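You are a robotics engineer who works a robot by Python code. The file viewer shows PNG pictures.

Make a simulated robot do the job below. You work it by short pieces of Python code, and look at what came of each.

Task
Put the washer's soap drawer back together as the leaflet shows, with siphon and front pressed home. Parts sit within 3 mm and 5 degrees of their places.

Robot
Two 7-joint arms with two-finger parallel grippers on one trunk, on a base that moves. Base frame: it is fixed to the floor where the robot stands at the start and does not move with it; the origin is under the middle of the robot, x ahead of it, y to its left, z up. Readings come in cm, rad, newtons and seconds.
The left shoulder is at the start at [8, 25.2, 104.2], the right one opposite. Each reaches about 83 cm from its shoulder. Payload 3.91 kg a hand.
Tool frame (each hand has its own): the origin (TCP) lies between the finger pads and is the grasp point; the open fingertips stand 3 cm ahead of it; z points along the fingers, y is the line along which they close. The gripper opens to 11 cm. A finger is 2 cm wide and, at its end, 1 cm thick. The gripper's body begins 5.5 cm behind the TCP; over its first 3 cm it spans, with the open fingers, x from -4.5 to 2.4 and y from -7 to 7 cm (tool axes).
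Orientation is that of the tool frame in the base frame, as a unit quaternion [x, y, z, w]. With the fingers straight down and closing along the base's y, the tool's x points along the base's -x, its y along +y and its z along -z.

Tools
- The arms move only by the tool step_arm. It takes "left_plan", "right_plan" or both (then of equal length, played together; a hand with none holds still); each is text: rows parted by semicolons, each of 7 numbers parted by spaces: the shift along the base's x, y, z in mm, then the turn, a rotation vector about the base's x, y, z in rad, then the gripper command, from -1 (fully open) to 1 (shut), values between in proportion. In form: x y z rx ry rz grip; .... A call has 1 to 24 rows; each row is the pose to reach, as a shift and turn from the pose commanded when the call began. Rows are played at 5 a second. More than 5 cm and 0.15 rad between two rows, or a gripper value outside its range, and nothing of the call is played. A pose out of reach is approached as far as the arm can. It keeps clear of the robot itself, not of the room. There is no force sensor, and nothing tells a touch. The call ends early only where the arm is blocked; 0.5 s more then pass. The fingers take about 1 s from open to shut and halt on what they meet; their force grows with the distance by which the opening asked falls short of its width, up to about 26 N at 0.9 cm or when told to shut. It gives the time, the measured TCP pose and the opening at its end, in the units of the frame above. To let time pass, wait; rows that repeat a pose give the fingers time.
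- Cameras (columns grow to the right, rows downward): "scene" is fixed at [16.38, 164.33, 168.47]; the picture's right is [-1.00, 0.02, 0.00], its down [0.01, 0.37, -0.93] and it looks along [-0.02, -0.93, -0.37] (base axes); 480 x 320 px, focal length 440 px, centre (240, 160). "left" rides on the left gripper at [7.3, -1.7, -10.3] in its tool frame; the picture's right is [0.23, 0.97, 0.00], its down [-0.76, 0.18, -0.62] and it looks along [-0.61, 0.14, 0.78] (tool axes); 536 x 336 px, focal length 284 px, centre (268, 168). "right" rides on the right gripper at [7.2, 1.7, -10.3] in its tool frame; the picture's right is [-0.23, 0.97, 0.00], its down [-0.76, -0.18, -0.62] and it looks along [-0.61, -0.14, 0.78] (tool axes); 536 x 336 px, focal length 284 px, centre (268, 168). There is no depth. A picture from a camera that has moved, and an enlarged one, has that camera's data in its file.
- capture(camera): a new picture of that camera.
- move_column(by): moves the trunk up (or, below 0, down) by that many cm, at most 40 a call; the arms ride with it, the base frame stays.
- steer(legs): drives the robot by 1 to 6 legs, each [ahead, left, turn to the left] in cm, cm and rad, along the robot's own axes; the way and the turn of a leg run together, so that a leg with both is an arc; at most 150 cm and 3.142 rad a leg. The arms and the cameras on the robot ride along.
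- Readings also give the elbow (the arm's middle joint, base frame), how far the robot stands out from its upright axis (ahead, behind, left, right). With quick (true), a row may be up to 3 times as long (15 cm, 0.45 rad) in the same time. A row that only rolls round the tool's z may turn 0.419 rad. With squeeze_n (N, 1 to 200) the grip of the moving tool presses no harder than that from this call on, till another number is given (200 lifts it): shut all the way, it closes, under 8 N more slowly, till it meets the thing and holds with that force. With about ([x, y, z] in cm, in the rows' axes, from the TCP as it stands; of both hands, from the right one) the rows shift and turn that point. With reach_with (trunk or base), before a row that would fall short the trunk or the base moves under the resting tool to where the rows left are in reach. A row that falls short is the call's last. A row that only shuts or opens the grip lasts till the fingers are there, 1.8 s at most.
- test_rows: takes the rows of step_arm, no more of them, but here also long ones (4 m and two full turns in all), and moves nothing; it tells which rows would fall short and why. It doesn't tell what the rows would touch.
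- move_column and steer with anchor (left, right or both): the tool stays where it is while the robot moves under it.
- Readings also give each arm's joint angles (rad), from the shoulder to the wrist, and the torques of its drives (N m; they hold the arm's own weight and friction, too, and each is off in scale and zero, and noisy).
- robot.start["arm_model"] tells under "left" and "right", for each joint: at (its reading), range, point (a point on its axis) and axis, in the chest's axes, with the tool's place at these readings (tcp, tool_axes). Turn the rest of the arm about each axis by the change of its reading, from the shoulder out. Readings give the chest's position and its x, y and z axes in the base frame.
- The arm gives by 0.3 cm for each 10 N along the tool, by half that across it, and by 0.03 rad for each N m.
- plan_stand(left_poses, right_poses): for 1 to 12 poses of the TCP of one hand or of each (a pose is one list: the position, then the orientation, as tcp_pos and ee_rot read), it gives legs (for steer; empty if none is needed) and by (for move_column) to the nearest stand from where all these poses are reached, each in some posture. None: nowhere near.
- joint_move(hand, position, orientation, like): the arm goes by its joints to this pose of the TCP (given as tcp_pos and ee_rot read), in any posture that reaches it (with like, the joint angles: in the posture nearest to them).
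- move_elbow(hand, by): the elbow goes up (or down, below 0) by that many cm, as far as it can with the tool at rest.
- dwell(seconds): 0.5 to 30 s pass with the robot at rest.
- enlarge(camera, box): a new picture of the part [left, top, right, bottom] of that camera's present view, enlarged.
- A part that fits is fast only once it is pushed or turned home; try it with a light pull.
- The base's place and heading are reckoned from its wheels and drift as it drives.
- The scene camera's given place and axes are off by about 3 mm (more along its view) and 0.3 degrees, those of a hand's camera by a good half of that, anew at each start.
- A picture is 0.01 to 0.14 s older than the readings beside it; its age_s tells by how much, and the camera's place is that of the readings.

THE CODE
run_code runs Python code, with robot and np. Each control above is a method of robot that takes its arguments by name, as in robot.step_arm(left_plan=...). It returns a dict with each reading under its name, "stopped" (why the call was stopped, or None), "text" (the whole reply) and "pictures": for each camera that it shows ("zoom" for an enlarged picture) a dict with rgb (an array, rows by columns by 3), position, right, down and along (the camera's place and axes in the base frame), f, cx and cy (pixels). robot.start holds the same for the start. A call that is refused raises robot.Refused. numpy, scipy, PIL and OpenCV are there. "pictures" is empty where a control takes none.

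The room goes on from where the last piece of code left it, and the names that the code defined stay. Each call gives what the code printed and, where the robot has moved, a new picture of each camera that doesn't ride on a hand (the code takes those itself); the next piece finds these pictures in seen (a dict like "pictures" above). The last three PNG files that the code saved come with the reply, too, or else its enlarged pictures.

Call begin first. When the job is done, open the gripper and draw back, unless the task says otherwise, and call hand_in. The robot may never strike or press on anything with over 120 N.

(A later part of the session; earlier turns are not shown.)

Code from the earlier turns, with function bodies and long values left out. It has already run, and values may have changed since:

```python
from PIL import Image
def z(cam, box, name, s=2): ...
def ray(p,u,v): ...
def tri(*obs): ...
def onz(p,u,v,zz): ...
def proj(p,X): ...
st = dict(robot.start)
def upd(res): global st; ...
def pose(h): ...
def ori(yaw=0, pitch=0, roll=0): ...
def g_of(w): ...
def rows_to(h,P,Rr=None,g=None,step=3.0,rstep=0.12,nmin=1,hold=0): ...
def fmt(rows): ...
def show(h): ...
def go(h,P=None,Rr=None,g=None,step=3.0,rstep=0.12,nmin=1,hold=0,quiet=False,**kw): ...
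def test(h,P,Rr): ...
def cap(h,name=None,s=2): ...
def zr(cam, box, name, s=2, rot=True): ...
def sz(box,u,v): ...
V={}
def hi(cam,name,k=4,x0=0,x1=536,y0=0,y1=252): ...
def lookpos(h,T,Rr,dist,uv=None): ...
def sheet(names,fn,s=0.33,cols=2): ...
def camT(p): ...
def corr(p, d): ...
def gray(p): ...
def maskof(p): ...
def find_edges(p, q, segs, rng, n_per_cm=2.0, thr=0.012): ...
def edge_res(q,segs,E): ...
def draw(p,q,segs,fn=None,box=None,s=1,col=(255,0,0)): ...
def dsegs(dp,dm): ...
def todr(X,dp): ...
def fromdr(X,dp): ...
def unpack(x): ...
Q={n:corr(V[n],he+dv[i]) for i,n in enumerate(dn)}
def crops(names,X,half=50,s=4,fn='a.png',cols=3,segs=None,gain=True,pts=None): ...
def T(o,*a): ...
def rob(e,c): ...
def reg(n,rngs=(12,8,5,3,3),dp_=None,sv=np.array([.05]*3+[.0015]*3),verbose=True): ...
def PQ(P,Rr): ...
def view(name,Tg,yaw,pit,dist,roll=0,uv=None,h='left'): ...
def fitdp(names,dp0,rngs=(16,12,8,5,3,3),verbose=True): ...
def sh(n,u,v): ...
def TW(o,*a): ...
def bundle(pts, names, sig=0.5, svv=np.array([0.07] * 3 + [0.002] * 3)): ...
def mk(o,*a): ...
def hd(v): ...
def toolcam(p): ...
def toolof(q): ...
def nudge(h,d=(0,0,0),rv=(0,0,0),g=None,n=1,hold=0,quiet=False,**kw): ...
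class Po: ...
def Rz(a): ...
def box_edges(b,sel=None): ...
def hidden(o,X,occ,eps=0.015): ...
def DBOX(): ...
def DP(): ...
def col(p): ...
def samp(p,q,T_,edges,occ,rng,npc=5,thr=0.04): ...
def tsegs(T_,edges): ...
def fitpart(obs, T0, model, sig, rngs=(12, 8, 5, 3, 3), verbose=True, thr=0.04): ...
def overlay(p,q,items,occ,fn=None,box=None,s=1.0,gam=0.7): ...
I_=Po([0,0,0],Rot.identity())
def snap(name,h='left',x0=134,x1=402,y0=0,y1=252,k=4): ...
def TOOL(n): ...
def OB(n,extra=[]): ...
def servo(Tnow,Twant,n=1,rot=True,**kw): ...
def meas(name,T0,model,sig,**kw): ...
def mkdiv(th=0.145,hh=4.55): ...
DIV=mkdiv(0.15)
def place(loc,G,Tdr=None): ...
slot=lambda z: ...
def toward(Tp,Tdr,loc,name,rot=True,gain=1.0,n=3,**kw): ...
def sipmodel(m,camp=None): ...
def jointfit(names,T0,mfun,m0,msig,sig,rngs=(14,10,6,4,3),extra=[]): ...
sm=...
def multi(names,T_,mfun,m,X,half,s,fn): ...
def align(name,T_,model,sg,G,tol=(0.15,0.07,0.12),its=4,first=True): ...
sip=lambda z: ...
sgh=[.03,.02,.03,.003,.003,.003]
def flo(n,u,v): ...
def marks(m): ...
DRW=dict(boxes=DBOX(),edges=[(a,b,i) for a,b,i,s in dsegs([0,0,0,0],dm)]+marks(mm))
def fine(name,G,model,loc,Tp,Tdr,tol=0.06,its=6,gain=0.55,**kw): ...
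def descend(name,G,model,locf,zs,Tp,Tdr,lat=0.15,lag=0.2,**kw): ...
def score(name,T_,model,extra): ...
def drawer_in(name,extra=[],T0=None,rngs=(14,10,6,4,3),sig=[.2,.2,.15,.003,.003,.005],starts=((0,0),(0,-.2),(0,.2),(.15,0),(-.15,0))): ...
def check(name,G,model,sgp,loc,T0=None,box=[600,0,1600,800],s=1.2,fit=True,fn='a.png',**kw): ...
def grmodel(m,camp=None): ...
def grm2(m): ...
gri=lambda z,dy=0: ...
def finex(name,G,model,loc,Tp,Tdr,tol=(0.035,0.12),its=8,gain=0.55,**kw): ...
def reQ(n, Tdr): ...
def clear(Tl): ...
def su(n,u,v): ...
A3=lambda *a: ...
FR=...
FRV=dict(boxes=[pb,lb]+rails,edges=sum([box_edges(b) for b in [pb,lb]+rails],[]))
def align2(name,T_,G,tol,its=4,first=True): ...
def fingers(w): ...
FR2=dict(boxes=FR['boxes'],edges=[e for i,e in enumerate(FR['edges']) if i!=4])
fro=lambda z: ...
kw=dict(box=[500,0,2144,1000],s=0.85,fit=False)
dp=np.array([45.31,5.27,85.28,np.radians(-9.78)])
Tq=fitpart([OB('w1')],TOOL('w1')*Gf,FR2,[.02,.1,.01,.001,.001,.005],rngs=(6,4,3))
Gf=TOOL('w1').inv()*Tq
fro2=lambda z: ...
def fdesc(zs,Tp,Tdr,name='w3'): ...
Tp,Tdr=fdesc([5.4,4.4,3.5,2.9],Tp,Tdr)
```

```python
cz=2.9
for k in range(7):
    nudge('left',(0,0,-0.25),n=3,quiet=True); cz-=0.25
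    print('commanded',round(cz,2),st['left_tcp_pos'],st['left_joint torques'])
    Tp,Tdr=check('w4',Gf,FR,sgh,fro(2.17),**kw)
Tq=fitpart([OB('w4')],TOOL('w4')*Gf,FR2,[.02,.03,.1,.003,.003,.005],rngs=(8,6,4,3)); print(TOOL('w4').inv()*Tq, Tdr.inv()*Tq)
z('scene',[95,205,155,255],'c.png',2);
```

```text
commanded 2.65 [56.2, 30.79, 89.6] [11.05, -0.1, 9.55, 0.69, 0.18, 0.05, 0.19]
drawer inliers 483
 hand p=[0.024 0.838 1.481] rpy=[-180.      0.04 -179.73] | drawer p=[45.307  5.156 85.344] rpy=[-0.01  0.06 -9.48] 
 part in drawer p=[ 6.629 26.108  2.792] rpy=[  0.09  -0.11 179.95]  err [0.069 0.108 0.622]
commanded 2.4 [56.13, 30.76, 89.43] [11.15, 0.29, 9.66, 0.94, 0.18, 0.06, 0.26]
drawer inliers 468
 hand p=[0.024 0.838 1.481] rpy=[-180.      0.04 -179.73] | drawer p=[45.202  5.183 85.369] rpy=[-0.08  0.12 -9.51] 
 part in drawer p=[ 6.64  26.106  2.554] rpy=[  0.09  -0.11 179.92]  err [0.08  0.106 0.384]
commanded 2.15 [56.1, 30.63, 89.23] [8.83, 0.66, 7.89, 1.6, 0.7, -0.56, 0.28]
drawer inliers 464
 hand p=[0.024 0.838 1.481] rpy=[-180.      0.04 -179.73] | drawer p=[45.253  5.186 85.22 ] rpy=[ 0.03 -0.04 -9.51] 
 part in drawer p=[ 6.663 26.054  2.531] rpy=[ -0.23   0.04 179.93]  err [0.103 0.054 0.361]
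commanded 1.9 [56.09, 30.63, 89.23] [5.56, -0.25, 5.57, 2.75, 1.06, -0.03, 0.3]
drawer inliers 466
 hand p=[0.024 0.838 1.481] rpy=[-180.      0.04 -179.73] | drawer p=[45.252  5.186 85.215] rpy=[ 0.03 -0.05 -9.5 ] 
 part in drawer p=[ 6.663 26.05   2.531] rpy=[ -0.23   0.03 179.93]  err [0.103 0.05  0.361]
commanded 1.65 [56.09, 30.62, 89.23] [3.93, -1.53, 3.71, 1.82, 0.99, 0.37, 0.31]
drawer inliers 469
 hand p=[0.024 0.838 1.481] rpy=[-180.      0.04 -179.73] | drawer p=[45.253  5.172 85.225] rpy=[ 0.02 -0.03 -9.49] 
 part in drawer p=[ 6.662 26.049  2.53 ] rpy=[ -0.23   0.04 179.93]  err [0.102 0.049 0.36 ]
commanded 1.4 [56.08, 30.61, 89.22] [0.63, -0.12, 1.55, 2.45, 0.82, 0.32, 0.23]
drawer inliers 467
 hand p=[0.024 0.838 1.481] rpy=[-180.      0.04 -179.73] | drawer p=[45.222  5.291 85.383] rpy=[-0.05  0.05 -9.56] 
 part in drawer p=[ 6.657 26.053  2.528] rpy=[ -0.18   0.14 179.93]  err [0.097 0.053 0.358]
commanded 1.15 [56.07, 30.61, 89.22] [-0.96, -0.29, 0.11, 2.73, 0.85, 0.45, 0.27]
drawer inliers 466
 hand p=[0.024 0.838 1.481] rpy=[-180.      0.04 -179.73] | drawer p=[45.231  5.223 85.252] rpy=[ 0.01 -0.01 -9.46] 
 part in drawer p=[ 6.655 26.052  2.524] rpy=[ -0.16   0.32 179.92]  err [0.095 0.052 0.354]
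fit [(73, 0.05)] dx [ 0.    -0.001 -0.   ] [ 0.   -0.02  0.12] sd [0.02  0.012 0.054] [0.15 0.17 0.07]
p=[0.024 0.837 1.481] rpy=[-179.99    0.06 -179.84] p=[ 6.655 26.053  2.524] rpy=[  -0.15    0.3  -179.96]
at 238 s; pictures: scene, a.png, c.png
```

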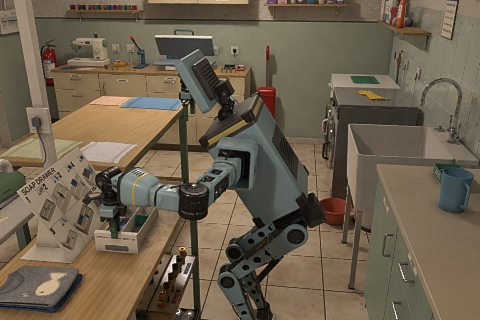

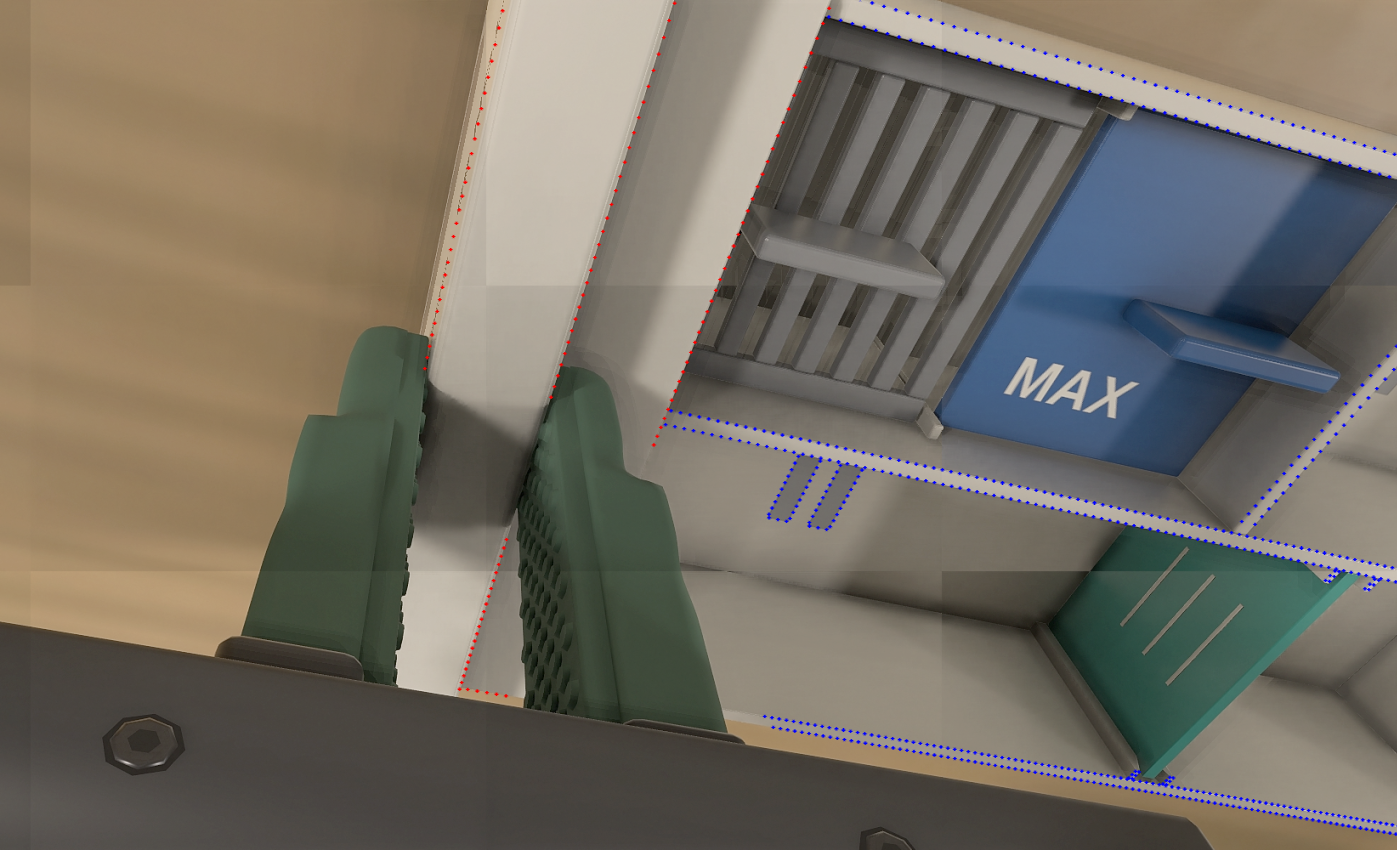

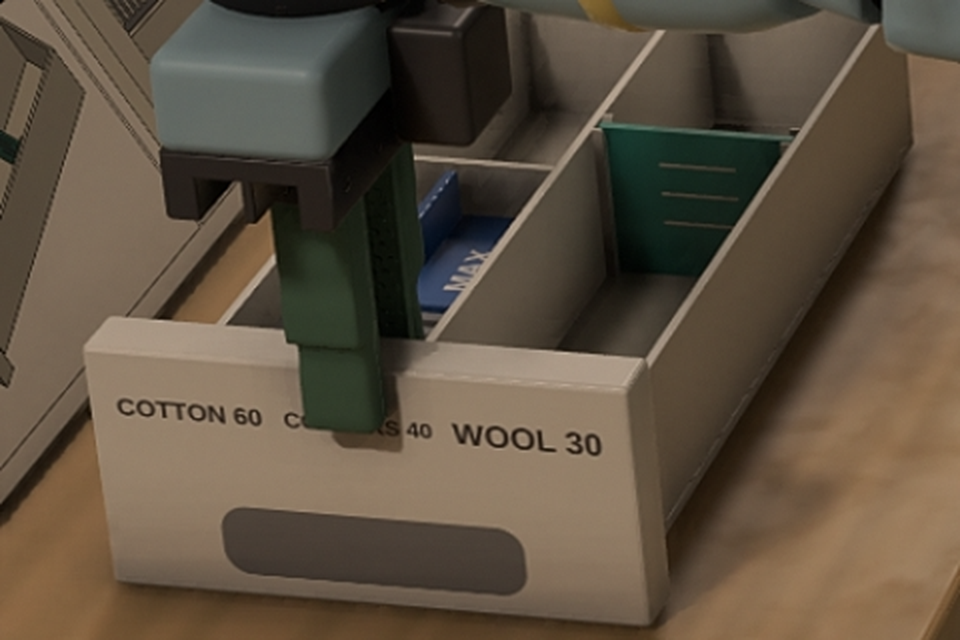

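```python
nudge('left',(0,0,2.45-cz),n=5,quiet=True); cz=2.45
print('commanded',round(cz,2),st['left_tcp_pos'],st['left_joint torques'])
Tp,Tdr=check('w5',Gf,FR,sgh,fro(2.53),**kw)
z('scene',[95,205,155,255],'b.png',2)
for k in range(2):
    nudge('left',(0,0,0.25),n=3,quiet=True); cz+=0.25
    print('commanded',round(cz,2),st['left_tcp_pos'],st['left_joint torques'])
    Tp,Tdr=check('w5',Gf,FR,sgh,fro(2.53),sig=[.2,.2,.3,.02,.02,.01],**kw)
z('scene',[95,205,155,255],'c.png',2);
```

```text
commanded 2.45 [56.09, 30.61, 89.23] [10.72, -0.18, 9.76, 0.41, 0.43, -0.34, 0.23]
drawer inliers 472
 hand p=[0.024 0.838 1.481] rpy=[-180.      0.04 -179.73] | drawer p=[45.239  5.228 85.278] rpy=[ 0.01  0.1  -9.47] 
 part in drawer p=[ 6.661 26.052  2.521] rpy=[ -0.14   0.35 179.91]  err [ 0.101  0.052 -0.009]
commanded 2.7 [56.14, 30.73, 89.46] [13.02, -0.37, 10.75, 0.71, 0.43, -0.08, 0.21]
drawer inliers 473
 hand p=[0.024 0.838 1.481] rpy=[-180.      0.04 -179.73] | drawer p=[45.337  5.201 85.336] rpy=[ 0.18  0.49 -9.45] 
 part in drawer p=[ 6.658 26.056  2.522] rpy=[ -0.09   0.38 179.92]  err [ 0.098  0.056 -0.008]
commanded 2.95 [56.3, 30.72, 89.82] [13.18, -0.28, 10.87, 1.05, 0.53, 0.04, 0.23]
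drawer inliers 474
 hand p=[0.024 0.838 1.481] rpy=[-180.      0.04 -179.73] | drawer p=[45.312  5.134 85.405] rpy=[ 0.57  0.55 -9.42] 
 part in drawer p=[ 6.656 26.062  2.531] rpy=[  0.23   0.39 179.91]  err [0.096 0.062 0.001]
at 241 s; pictures: scene, b.png, a.png, c.png
```

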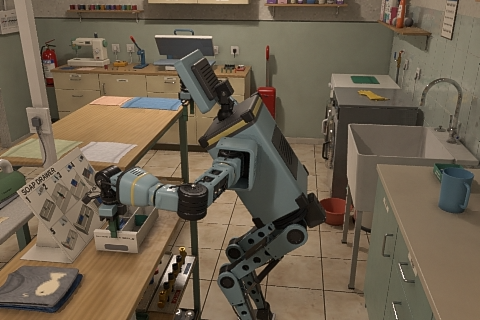

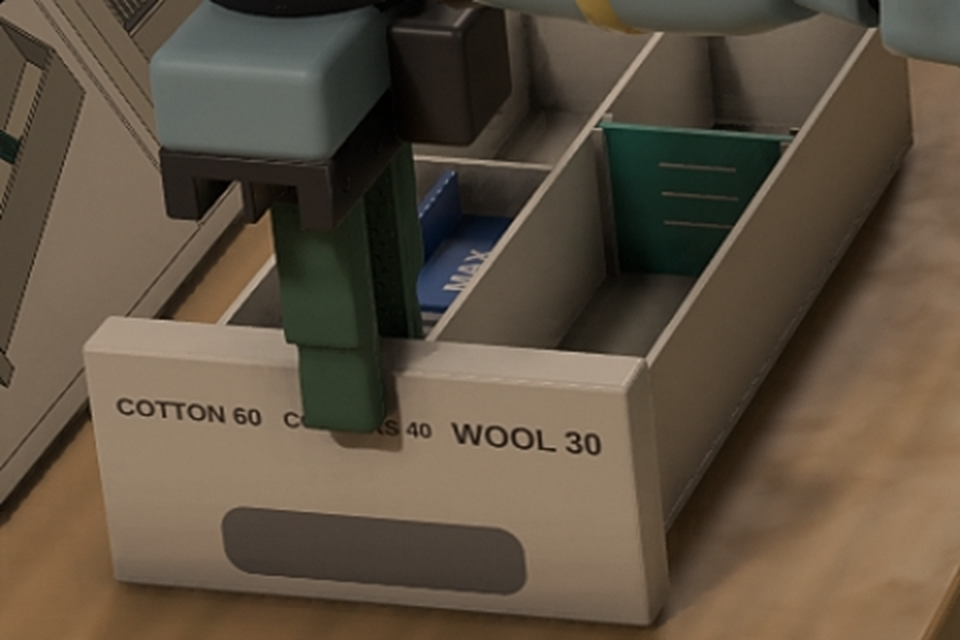

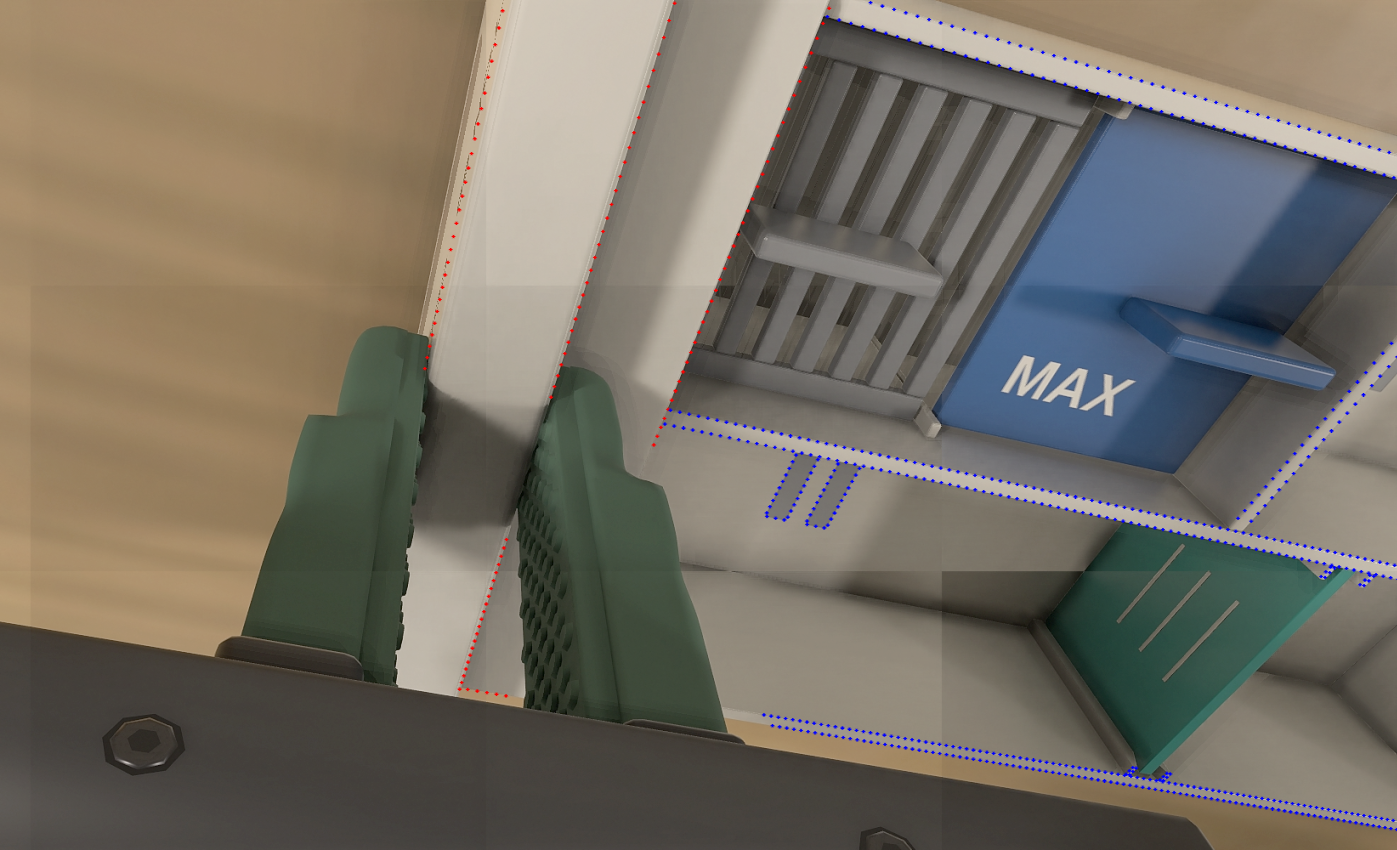

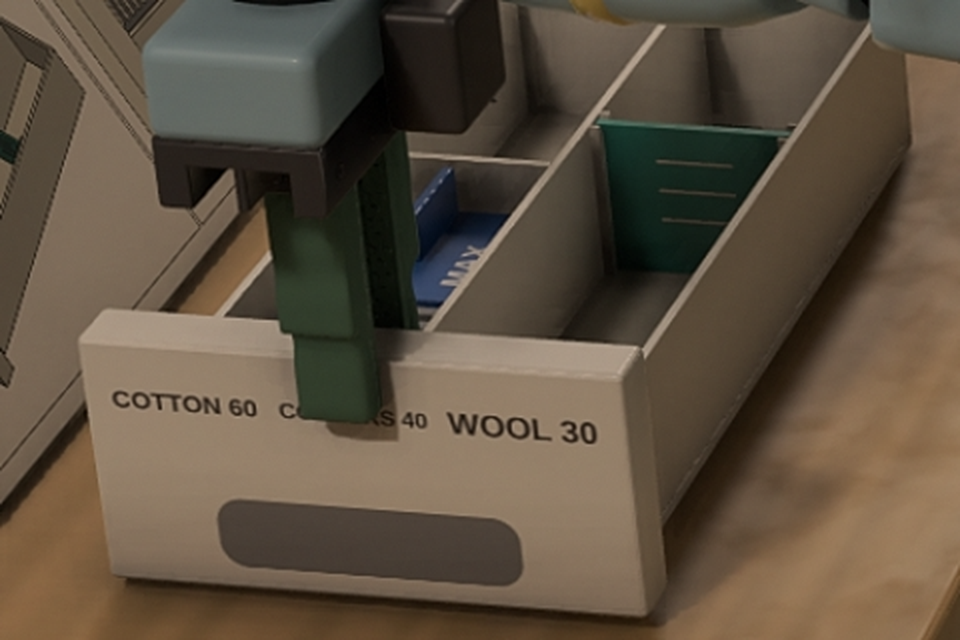

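```python
nudge('left',(0,0,-0.6),n=6)
nudge('left',g=g_of(3.2),hold=4)
nudge('left',(0,0,3.5),n=6)
nudge('left',(0,0,7),n=3)
go('left',[52,28,101],ori(-100),g=-1.0)
view('x1',fromdr([0.5,24.5,-1],dp),-12,18,24); V['x1']['w']=11
print(clear(Po(*pose('left'))))
Tdr=drawer_in('x1',[(DP()*fro(2.53),FR['boxes'])]); print(Tdr)
Image.fromarray(V['x1']['rgb'][:850,500:1700]).save('a.png')
overlay(V['x1'],Q['x1'],[(Tdr*Po([6.6,26.05,2.53],Rz(180)),FRV,(255,0,0)),(Tdr,DRW,(0,0,255))],OB('x1')[2]+[(Tdr,DRW['boxes'])],'b.png',[750,50,1450,650],1.7);
```

```text
left pos [56.23 30.58 89.3 ] z [ 0.006 -0.004 -1.   ] y [-0.161 -0.987  0.003] w 1.65 t 242.3
left pos [56.21 30.6  89.2 ] z [-0.002 -0.004 -1.   ] y [-0.161 -0.987  0.004] w 3.17 t 243.7
left pos [56.17 30.62 92.68] z [-0.002 -0.004 -1.   ] y [-0.161 -0.987  0.004] w 3.17 t 245.3
left pos [56.25 30.83 99.86] z [-0.004 -0.006 -1.   ] y [-0.161 -0.987  0.006] w 3.17 t 246.3
left pos [ 51.98  27.66 101.01] z [-0.008  0.009 -1.   ] y [ 0.984 -0.176 -0.009] w 10.99 t 249.4
left pos [44.85 30.83 94.98] z [ 0.309 -0.064 -0.949] y [0.205 0.979 0.001] w 10.99 t 252.7
25.30129429393835
drawer inliers 464
p=[45.433  5.069 85.163] rpy=[ 0.04  0.08 -9.45]
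at 253 s; pictures: scene, a.png, b.png
```

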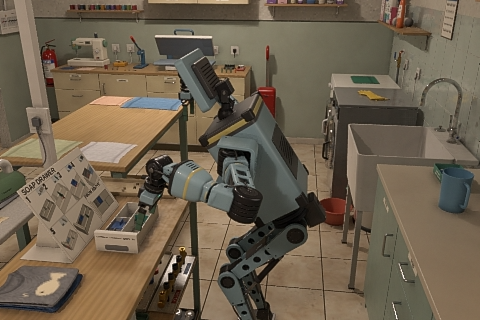

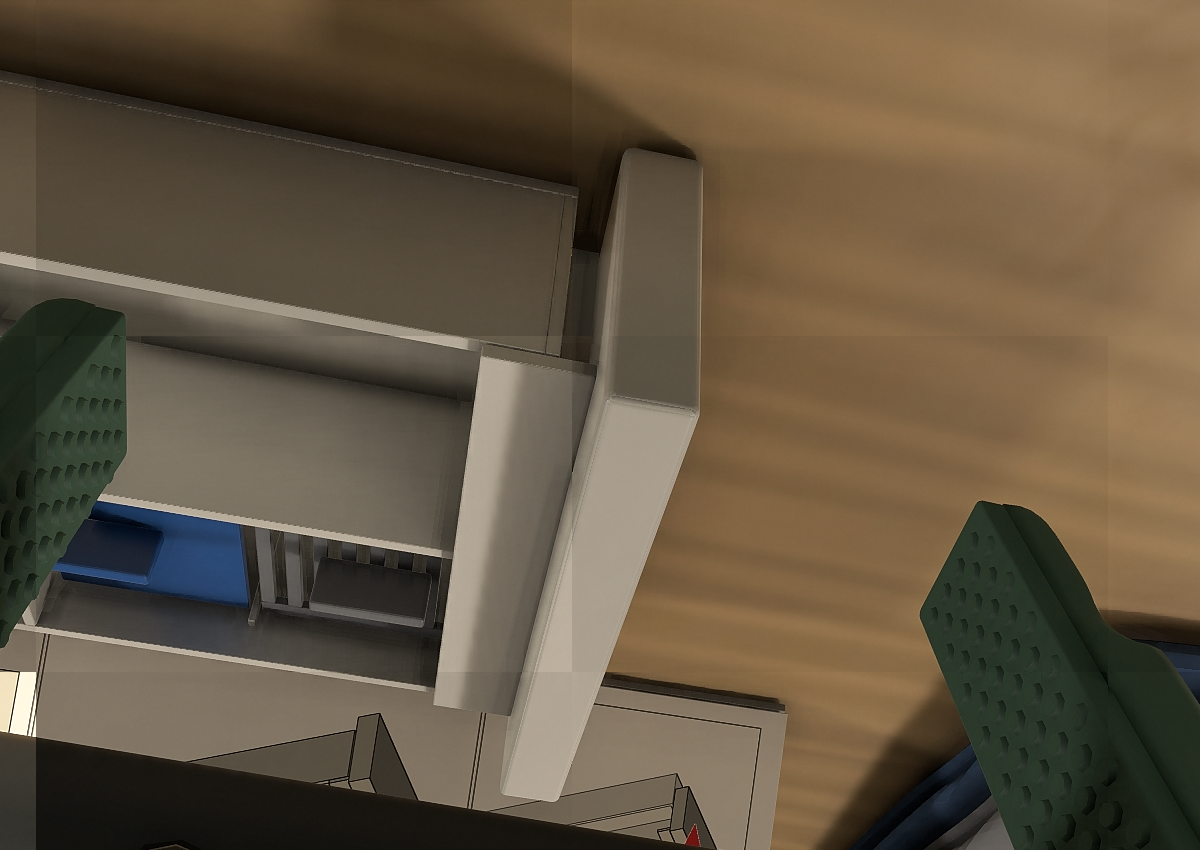

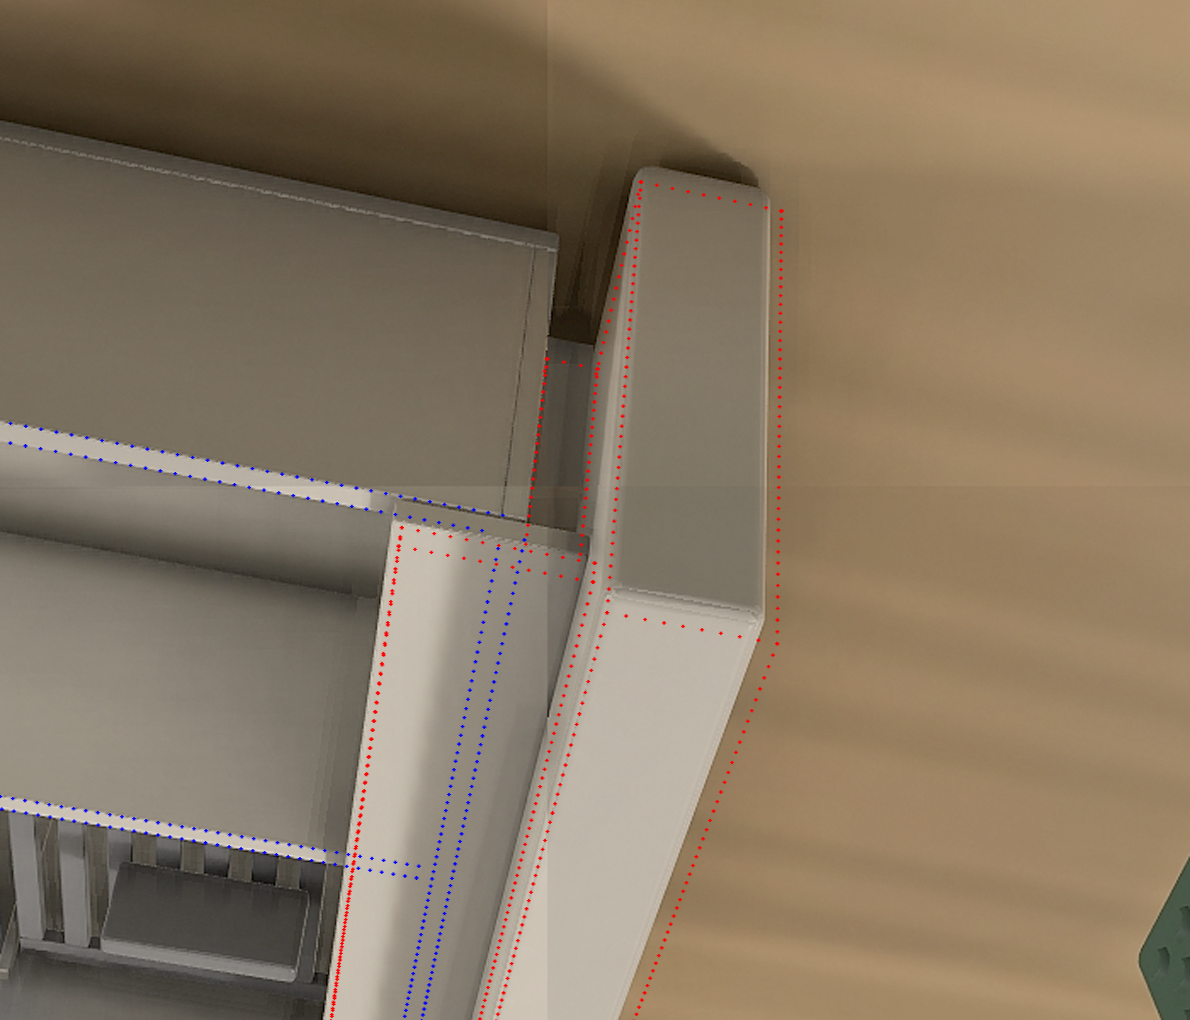

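```python
dp=np.array([45.35,5.15,85.25,np.radians(-9.46)])
reQ('x1',Tdr)
ex=[(DP()*fro(2.4),FR['boxes'])]
view('x2',fromdr([5,21,0],dp),35,-3,28); V['x2']['w']=11
T2_=drawer_in('x2',ex); reQ('x2',T2_); print(T2_)
view('x3',fromdr([6,19,0],dp),-25,-12,31); V['x3']['w']=11
T3_=drawer_in('x3',ex); reQ('x3',T3_); print(T3_)
o1=crops(['x1d','x2d','x3d'],[0,24.5,0.3],half=80,s=3,fn='a.png',cols=3)
o2=crops(['x1d','x2d','x3d'],[13.1,24.5,0.3],half=80,s=3,fn='b.png',cols=3)
Image.fromarray(V['x3']['rgb'][:800,350:1700]).save('c.png')
```

```text
left pos [ 51.75  23.58 100.99] z [-0.043 -0.028 -0.999] y [-0.572  0.82   0.002] w 10.99 t 255.2
drawer inliers 457
p=[45.277  5.207 85.3  ] rpy=[ 0.05 -0.02 -9.4 ]
left pos [ 53.74  22.75 104.08] z [-0.186  0.09  -0.978] y [0.422 0.906 0.003] w 10.99 t 257.8
drawer inliers 783
p=[45.378  5.11  85.317] rpy=[ 0.03 -0.04 -9.41]
at 258 s; pictures: scene, a.png, b.png, c.png
```

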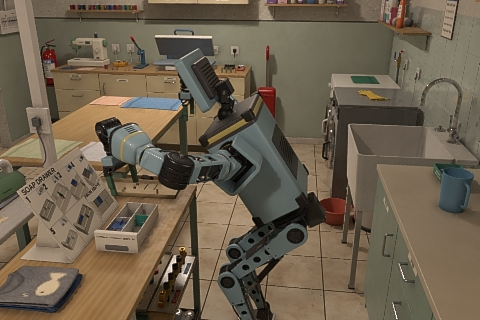

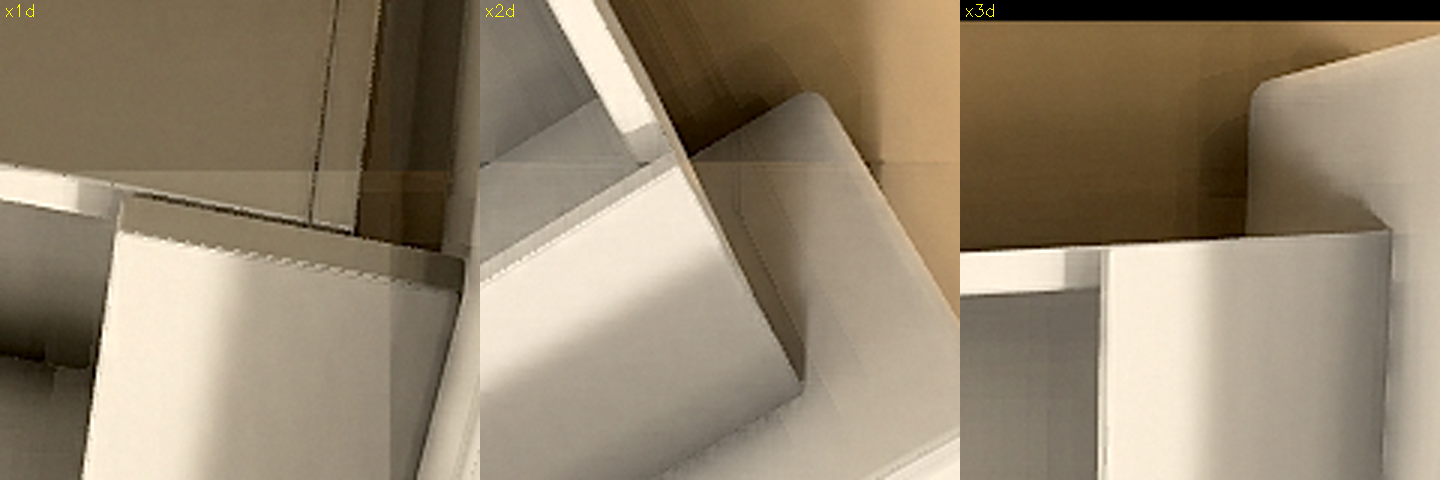

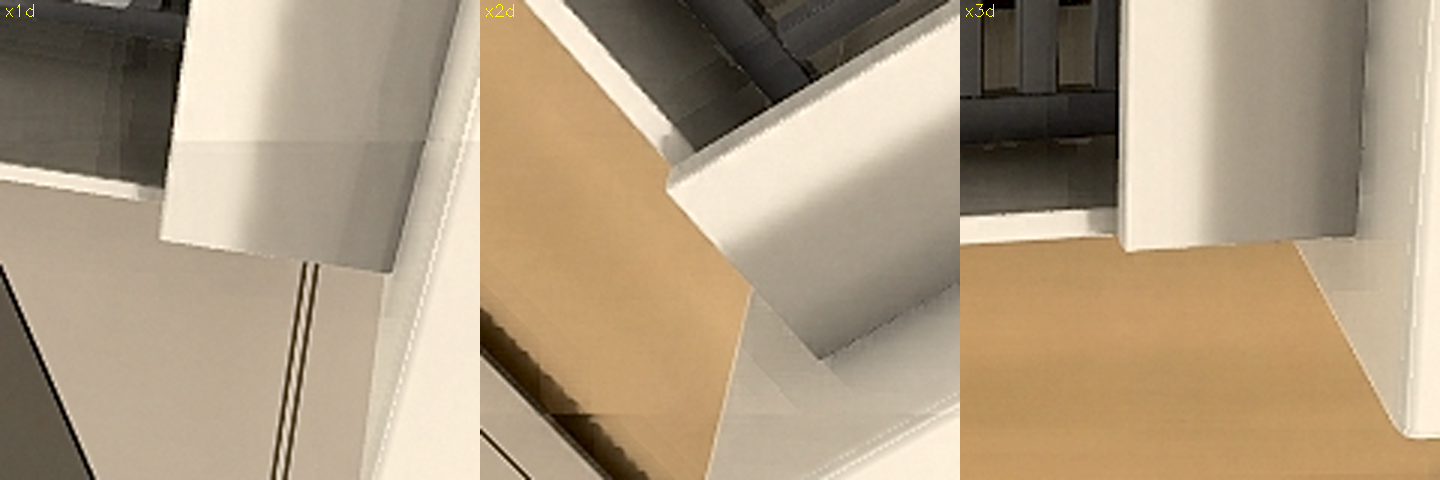

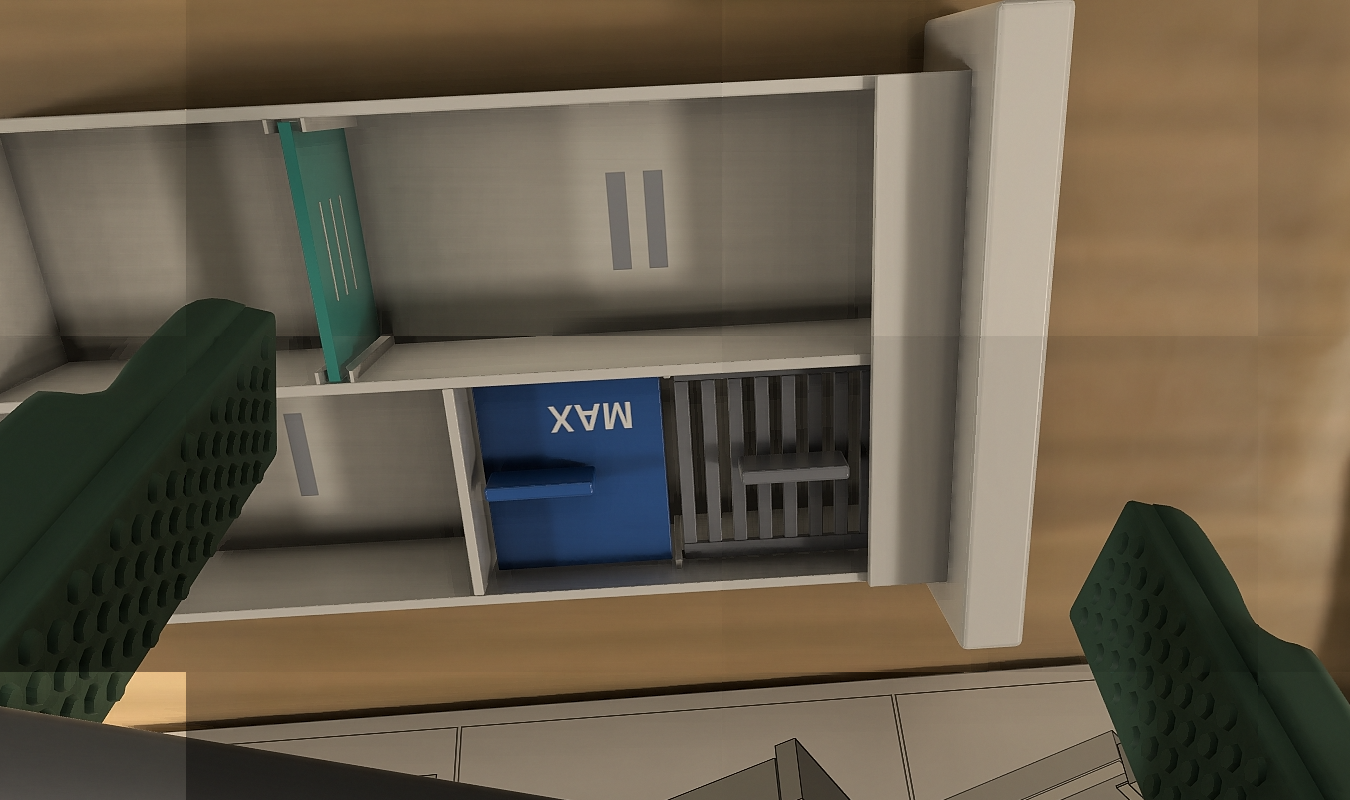

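```python
print('lip near top'); TW(o1,('x1d',118,232),('x2d',679,165),('x3d',1110,246))
print('lip near bottom'); TW(o1,('x1d',123,196),('x2d',673,149),('x3d',1102,247))
print('root near'); TW(o1,('x1d',459,291),('x2d',803,392),('x3d',1391,231))
print('lip far top'); TW(o2,('x1d',160,239),('x2d',667,189),('x3d',1126,250))
print('root far'); TW(o2,('x1d',391,272),('x2d',820,359),('x3d',1356,236))
o3=crops(['x1d','x2d','x3d'],[9.83,19,-0.5],half=240,s=1.05,fn='a.png',cols=3)
obs=[(V[n],Q[n+'d'],[(Po(*toolof(Q[n+'d'])),fingers(11)),(I_,DRW['boxes']),(fro(2.3),FR['boxes'])]) for n in('x2','x3')]
print('divider',fitpart(obs,slot(0),DIV,[.05,.05,.2,.01,.01,.01],rngs=(6,4,3)))
print('siphon',fitpart(obs,sip(-1.6),sipmodel(sm,None),[.1,.1,.2,.01,.01,.01],rngs=(6,4,3)))
```

```text
lip near top
[ 0.001 23.725  0.421] [0.01, 0.01, 0.02]
lip near bottom
[-0.003 23.718  0.086] [0.01, 0.01, 0.02]
root near
[-0.007 25.954  0.405] [0.03, 0.01, 0.02]
lip far top
[13.079 23.735  0.424] [0.02, 0.01, 0.02]
root far
[13.092 25.97   0.393] [0.03, 0.01, 0.02]
numpy/_core/fromnumeric.py:3860: RuntimeWarning: Mean of empty slice.
  return _methods._mean(a, axis=axis, dtype=dtype,
numpy/_core/_methods.py:144: RuntimeWarning: invalid value encountered in scalar divide
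  ret = ret.dtype.type(ret / rcount)
fit [(0, nan), (149, 0.14)] dx [-0.056  0.049  0.172] [ 0.   -0.1  -0.04] sd [0.008 0.025 0.087] [0.47 0.21 0.2 ]
divider p=[3.369 9.636 0.172] rpy=[ 0.   -0.1  -0.04]
fit [(76, 0.28), (76, 0.25)] dx [-0.038 -0.051  0.091] [-0.06 -0.01  0.1 ] sd [0.007 0.023 0.042] [0.53 0.47 0.19]
siphon p=[ 9.787 15.458 -1.509] rpy=[ -0.06  -0.01 -89.9 ]
at 258 s; pictures: a.png
```

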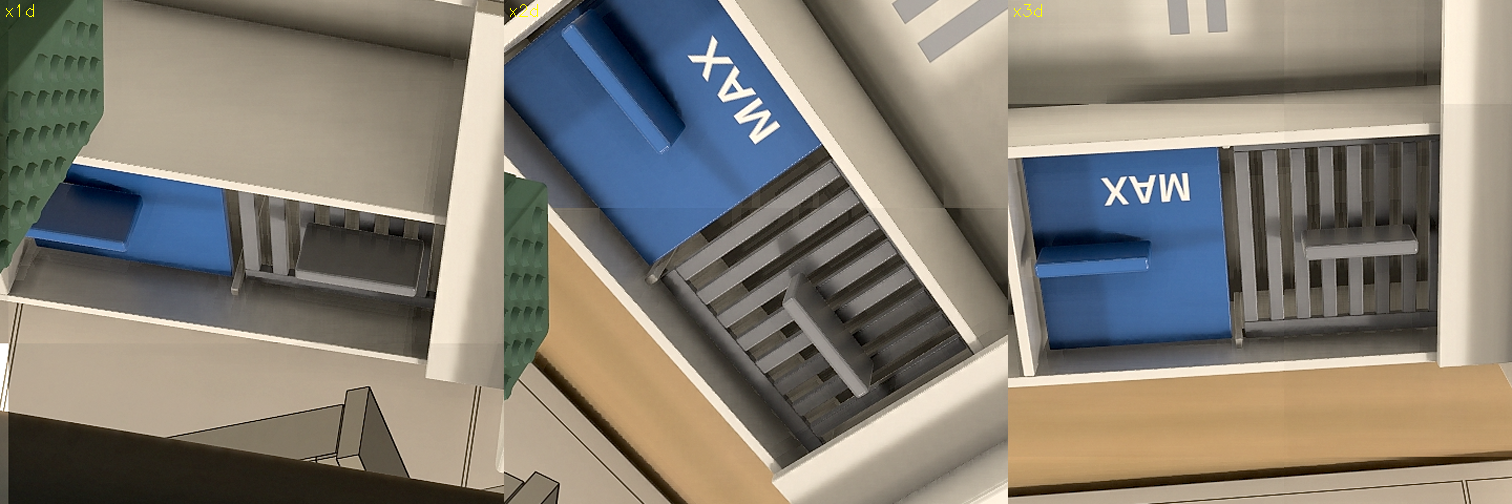

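```python
print('grille tab'); TW(o3,('x1d',297,274),('x2d',786,306),('x3d',1306,255)); TW(o3,('x1d',416,292),('x2d',862,394),('x3d',1417,248))
print('siphon tab'); TW(o3,('x1d',126,246),('x2d',665,150),('x3d',1148,264))
view('x4',fromdr([4,9,-1],dp),-100,8,30); V['x4']['w']=11
T4_=drawer_in('x4',ex); reQ('x4',T4_)
obs=[(V[n],Q[n+'d'],[(Po(*toolof(Q[n+'d'])),fingers(11)),(I_,DRW['boxes'])]) for n in('x3','x4')]
DT=dict(boxes=DIV['boxes'],edges=[e for e in DIV['edges'] if e[0][2]==0 and e[1][2]==0])
print('divider',fitpart(obs,slot(0),DT,[.05,.05,.2,.01,.01,.01],rngs=(6,4,3)))
go('left',[48,14,108],ori(-30))
go('left',[42,8,113],ori(-10)); upd(robot.dwell(seconds=2))
Image.fromarray(V['x4']['rgb'][:850,500:1700]).save('a.png')
z('scene',[0,130,210,270],'b.png',2); z('scene',[88,195,168,258],'c.png',2);
print(st['left_grip_width'],st['right_grip_width'],st['right_tcp_pos'])
```

```text
grille tab
[ 9.857 20.227 -0.033] [0.05, 0.08, 0.03]
[ 9.835 23.17  -0.091] [0.0, 0.01, 0.01]
siphon tab
[ 9.842 16.008 -0.081] [0.01, 0.01, 0.0]
left pos [ 51.65  19.92 100.92] z [-0.023 -0.137 -0.99 ] y [ 0.985 -0.172  0.001] w 10.99 t 261.1
drawer inliers 723
fit [(75, 0.23), (79, 0.36)] dx [-0.051 -0.02  -0.065] [ 0.05 -0.09 -0.05] sd [0.009 0.015 0.033] [0.57 0.48 0.24]
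divider p=[ 3.374  9.567 -0.065] rpy=[ 0.05 -0.09 -0.05]
left pos [ 47.95  13.85 107.69] z [-0.001  0.004 -1.   ] y [0.497 0.868 0.003] w 10.99 t 264.2
left pos [ 42.23   7.75 113.52] z [-0.    -0.002 -1.   ] y [ 0.179  0.984 -0.002] w 10.99 t 265.4
10.99 10.98 [35.69, -41.65, 111.1]
at 267 s; pictures: scene, a.png, b.png, c.png
```

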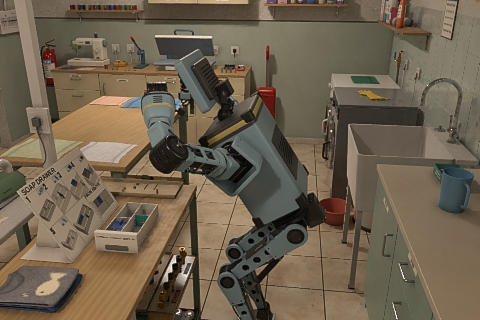

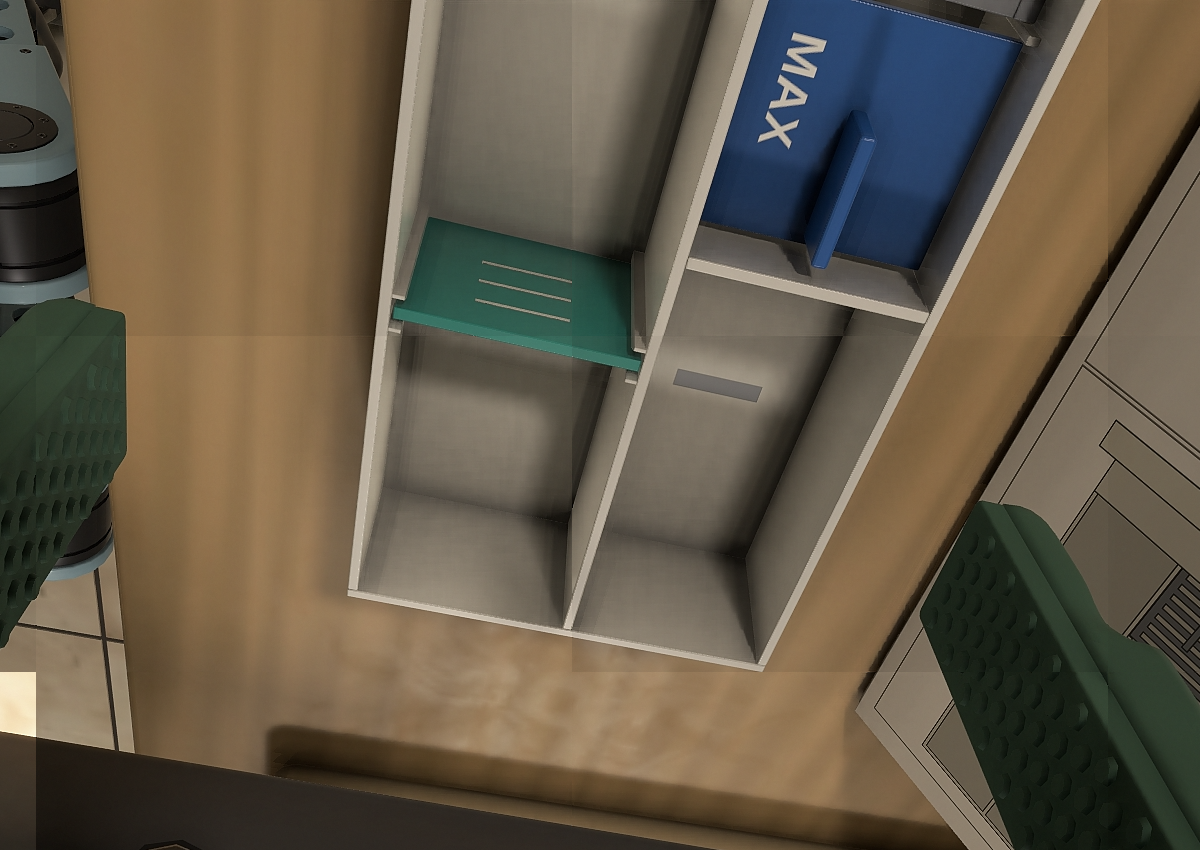

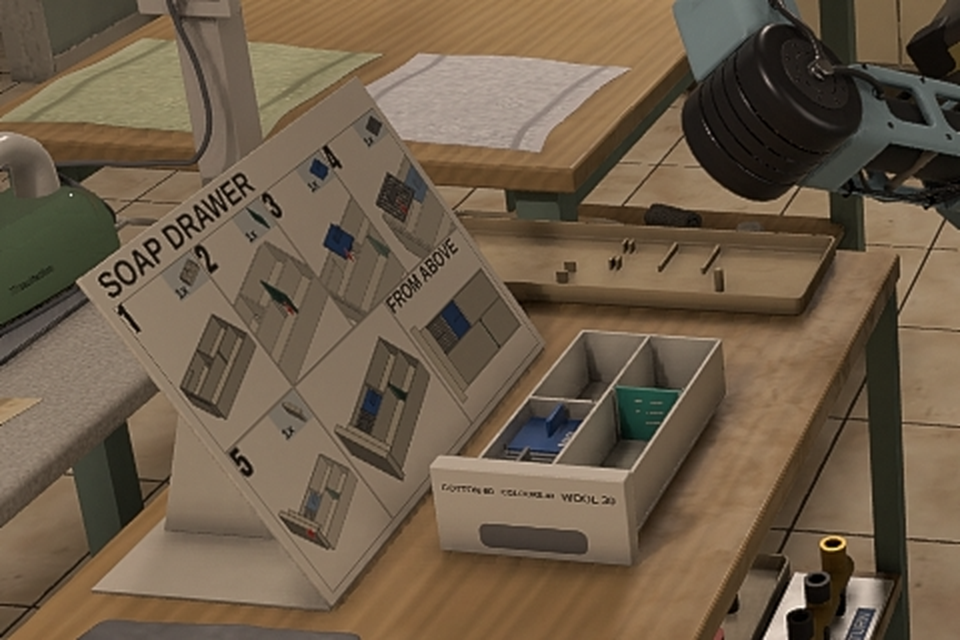

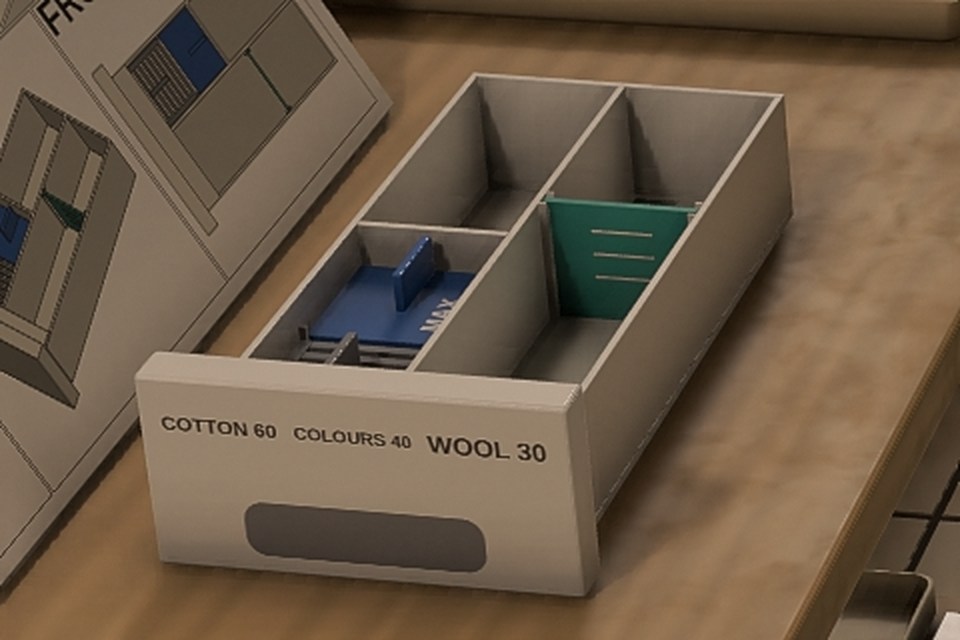

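Request:
hand_in()

```text
Handed in.
```

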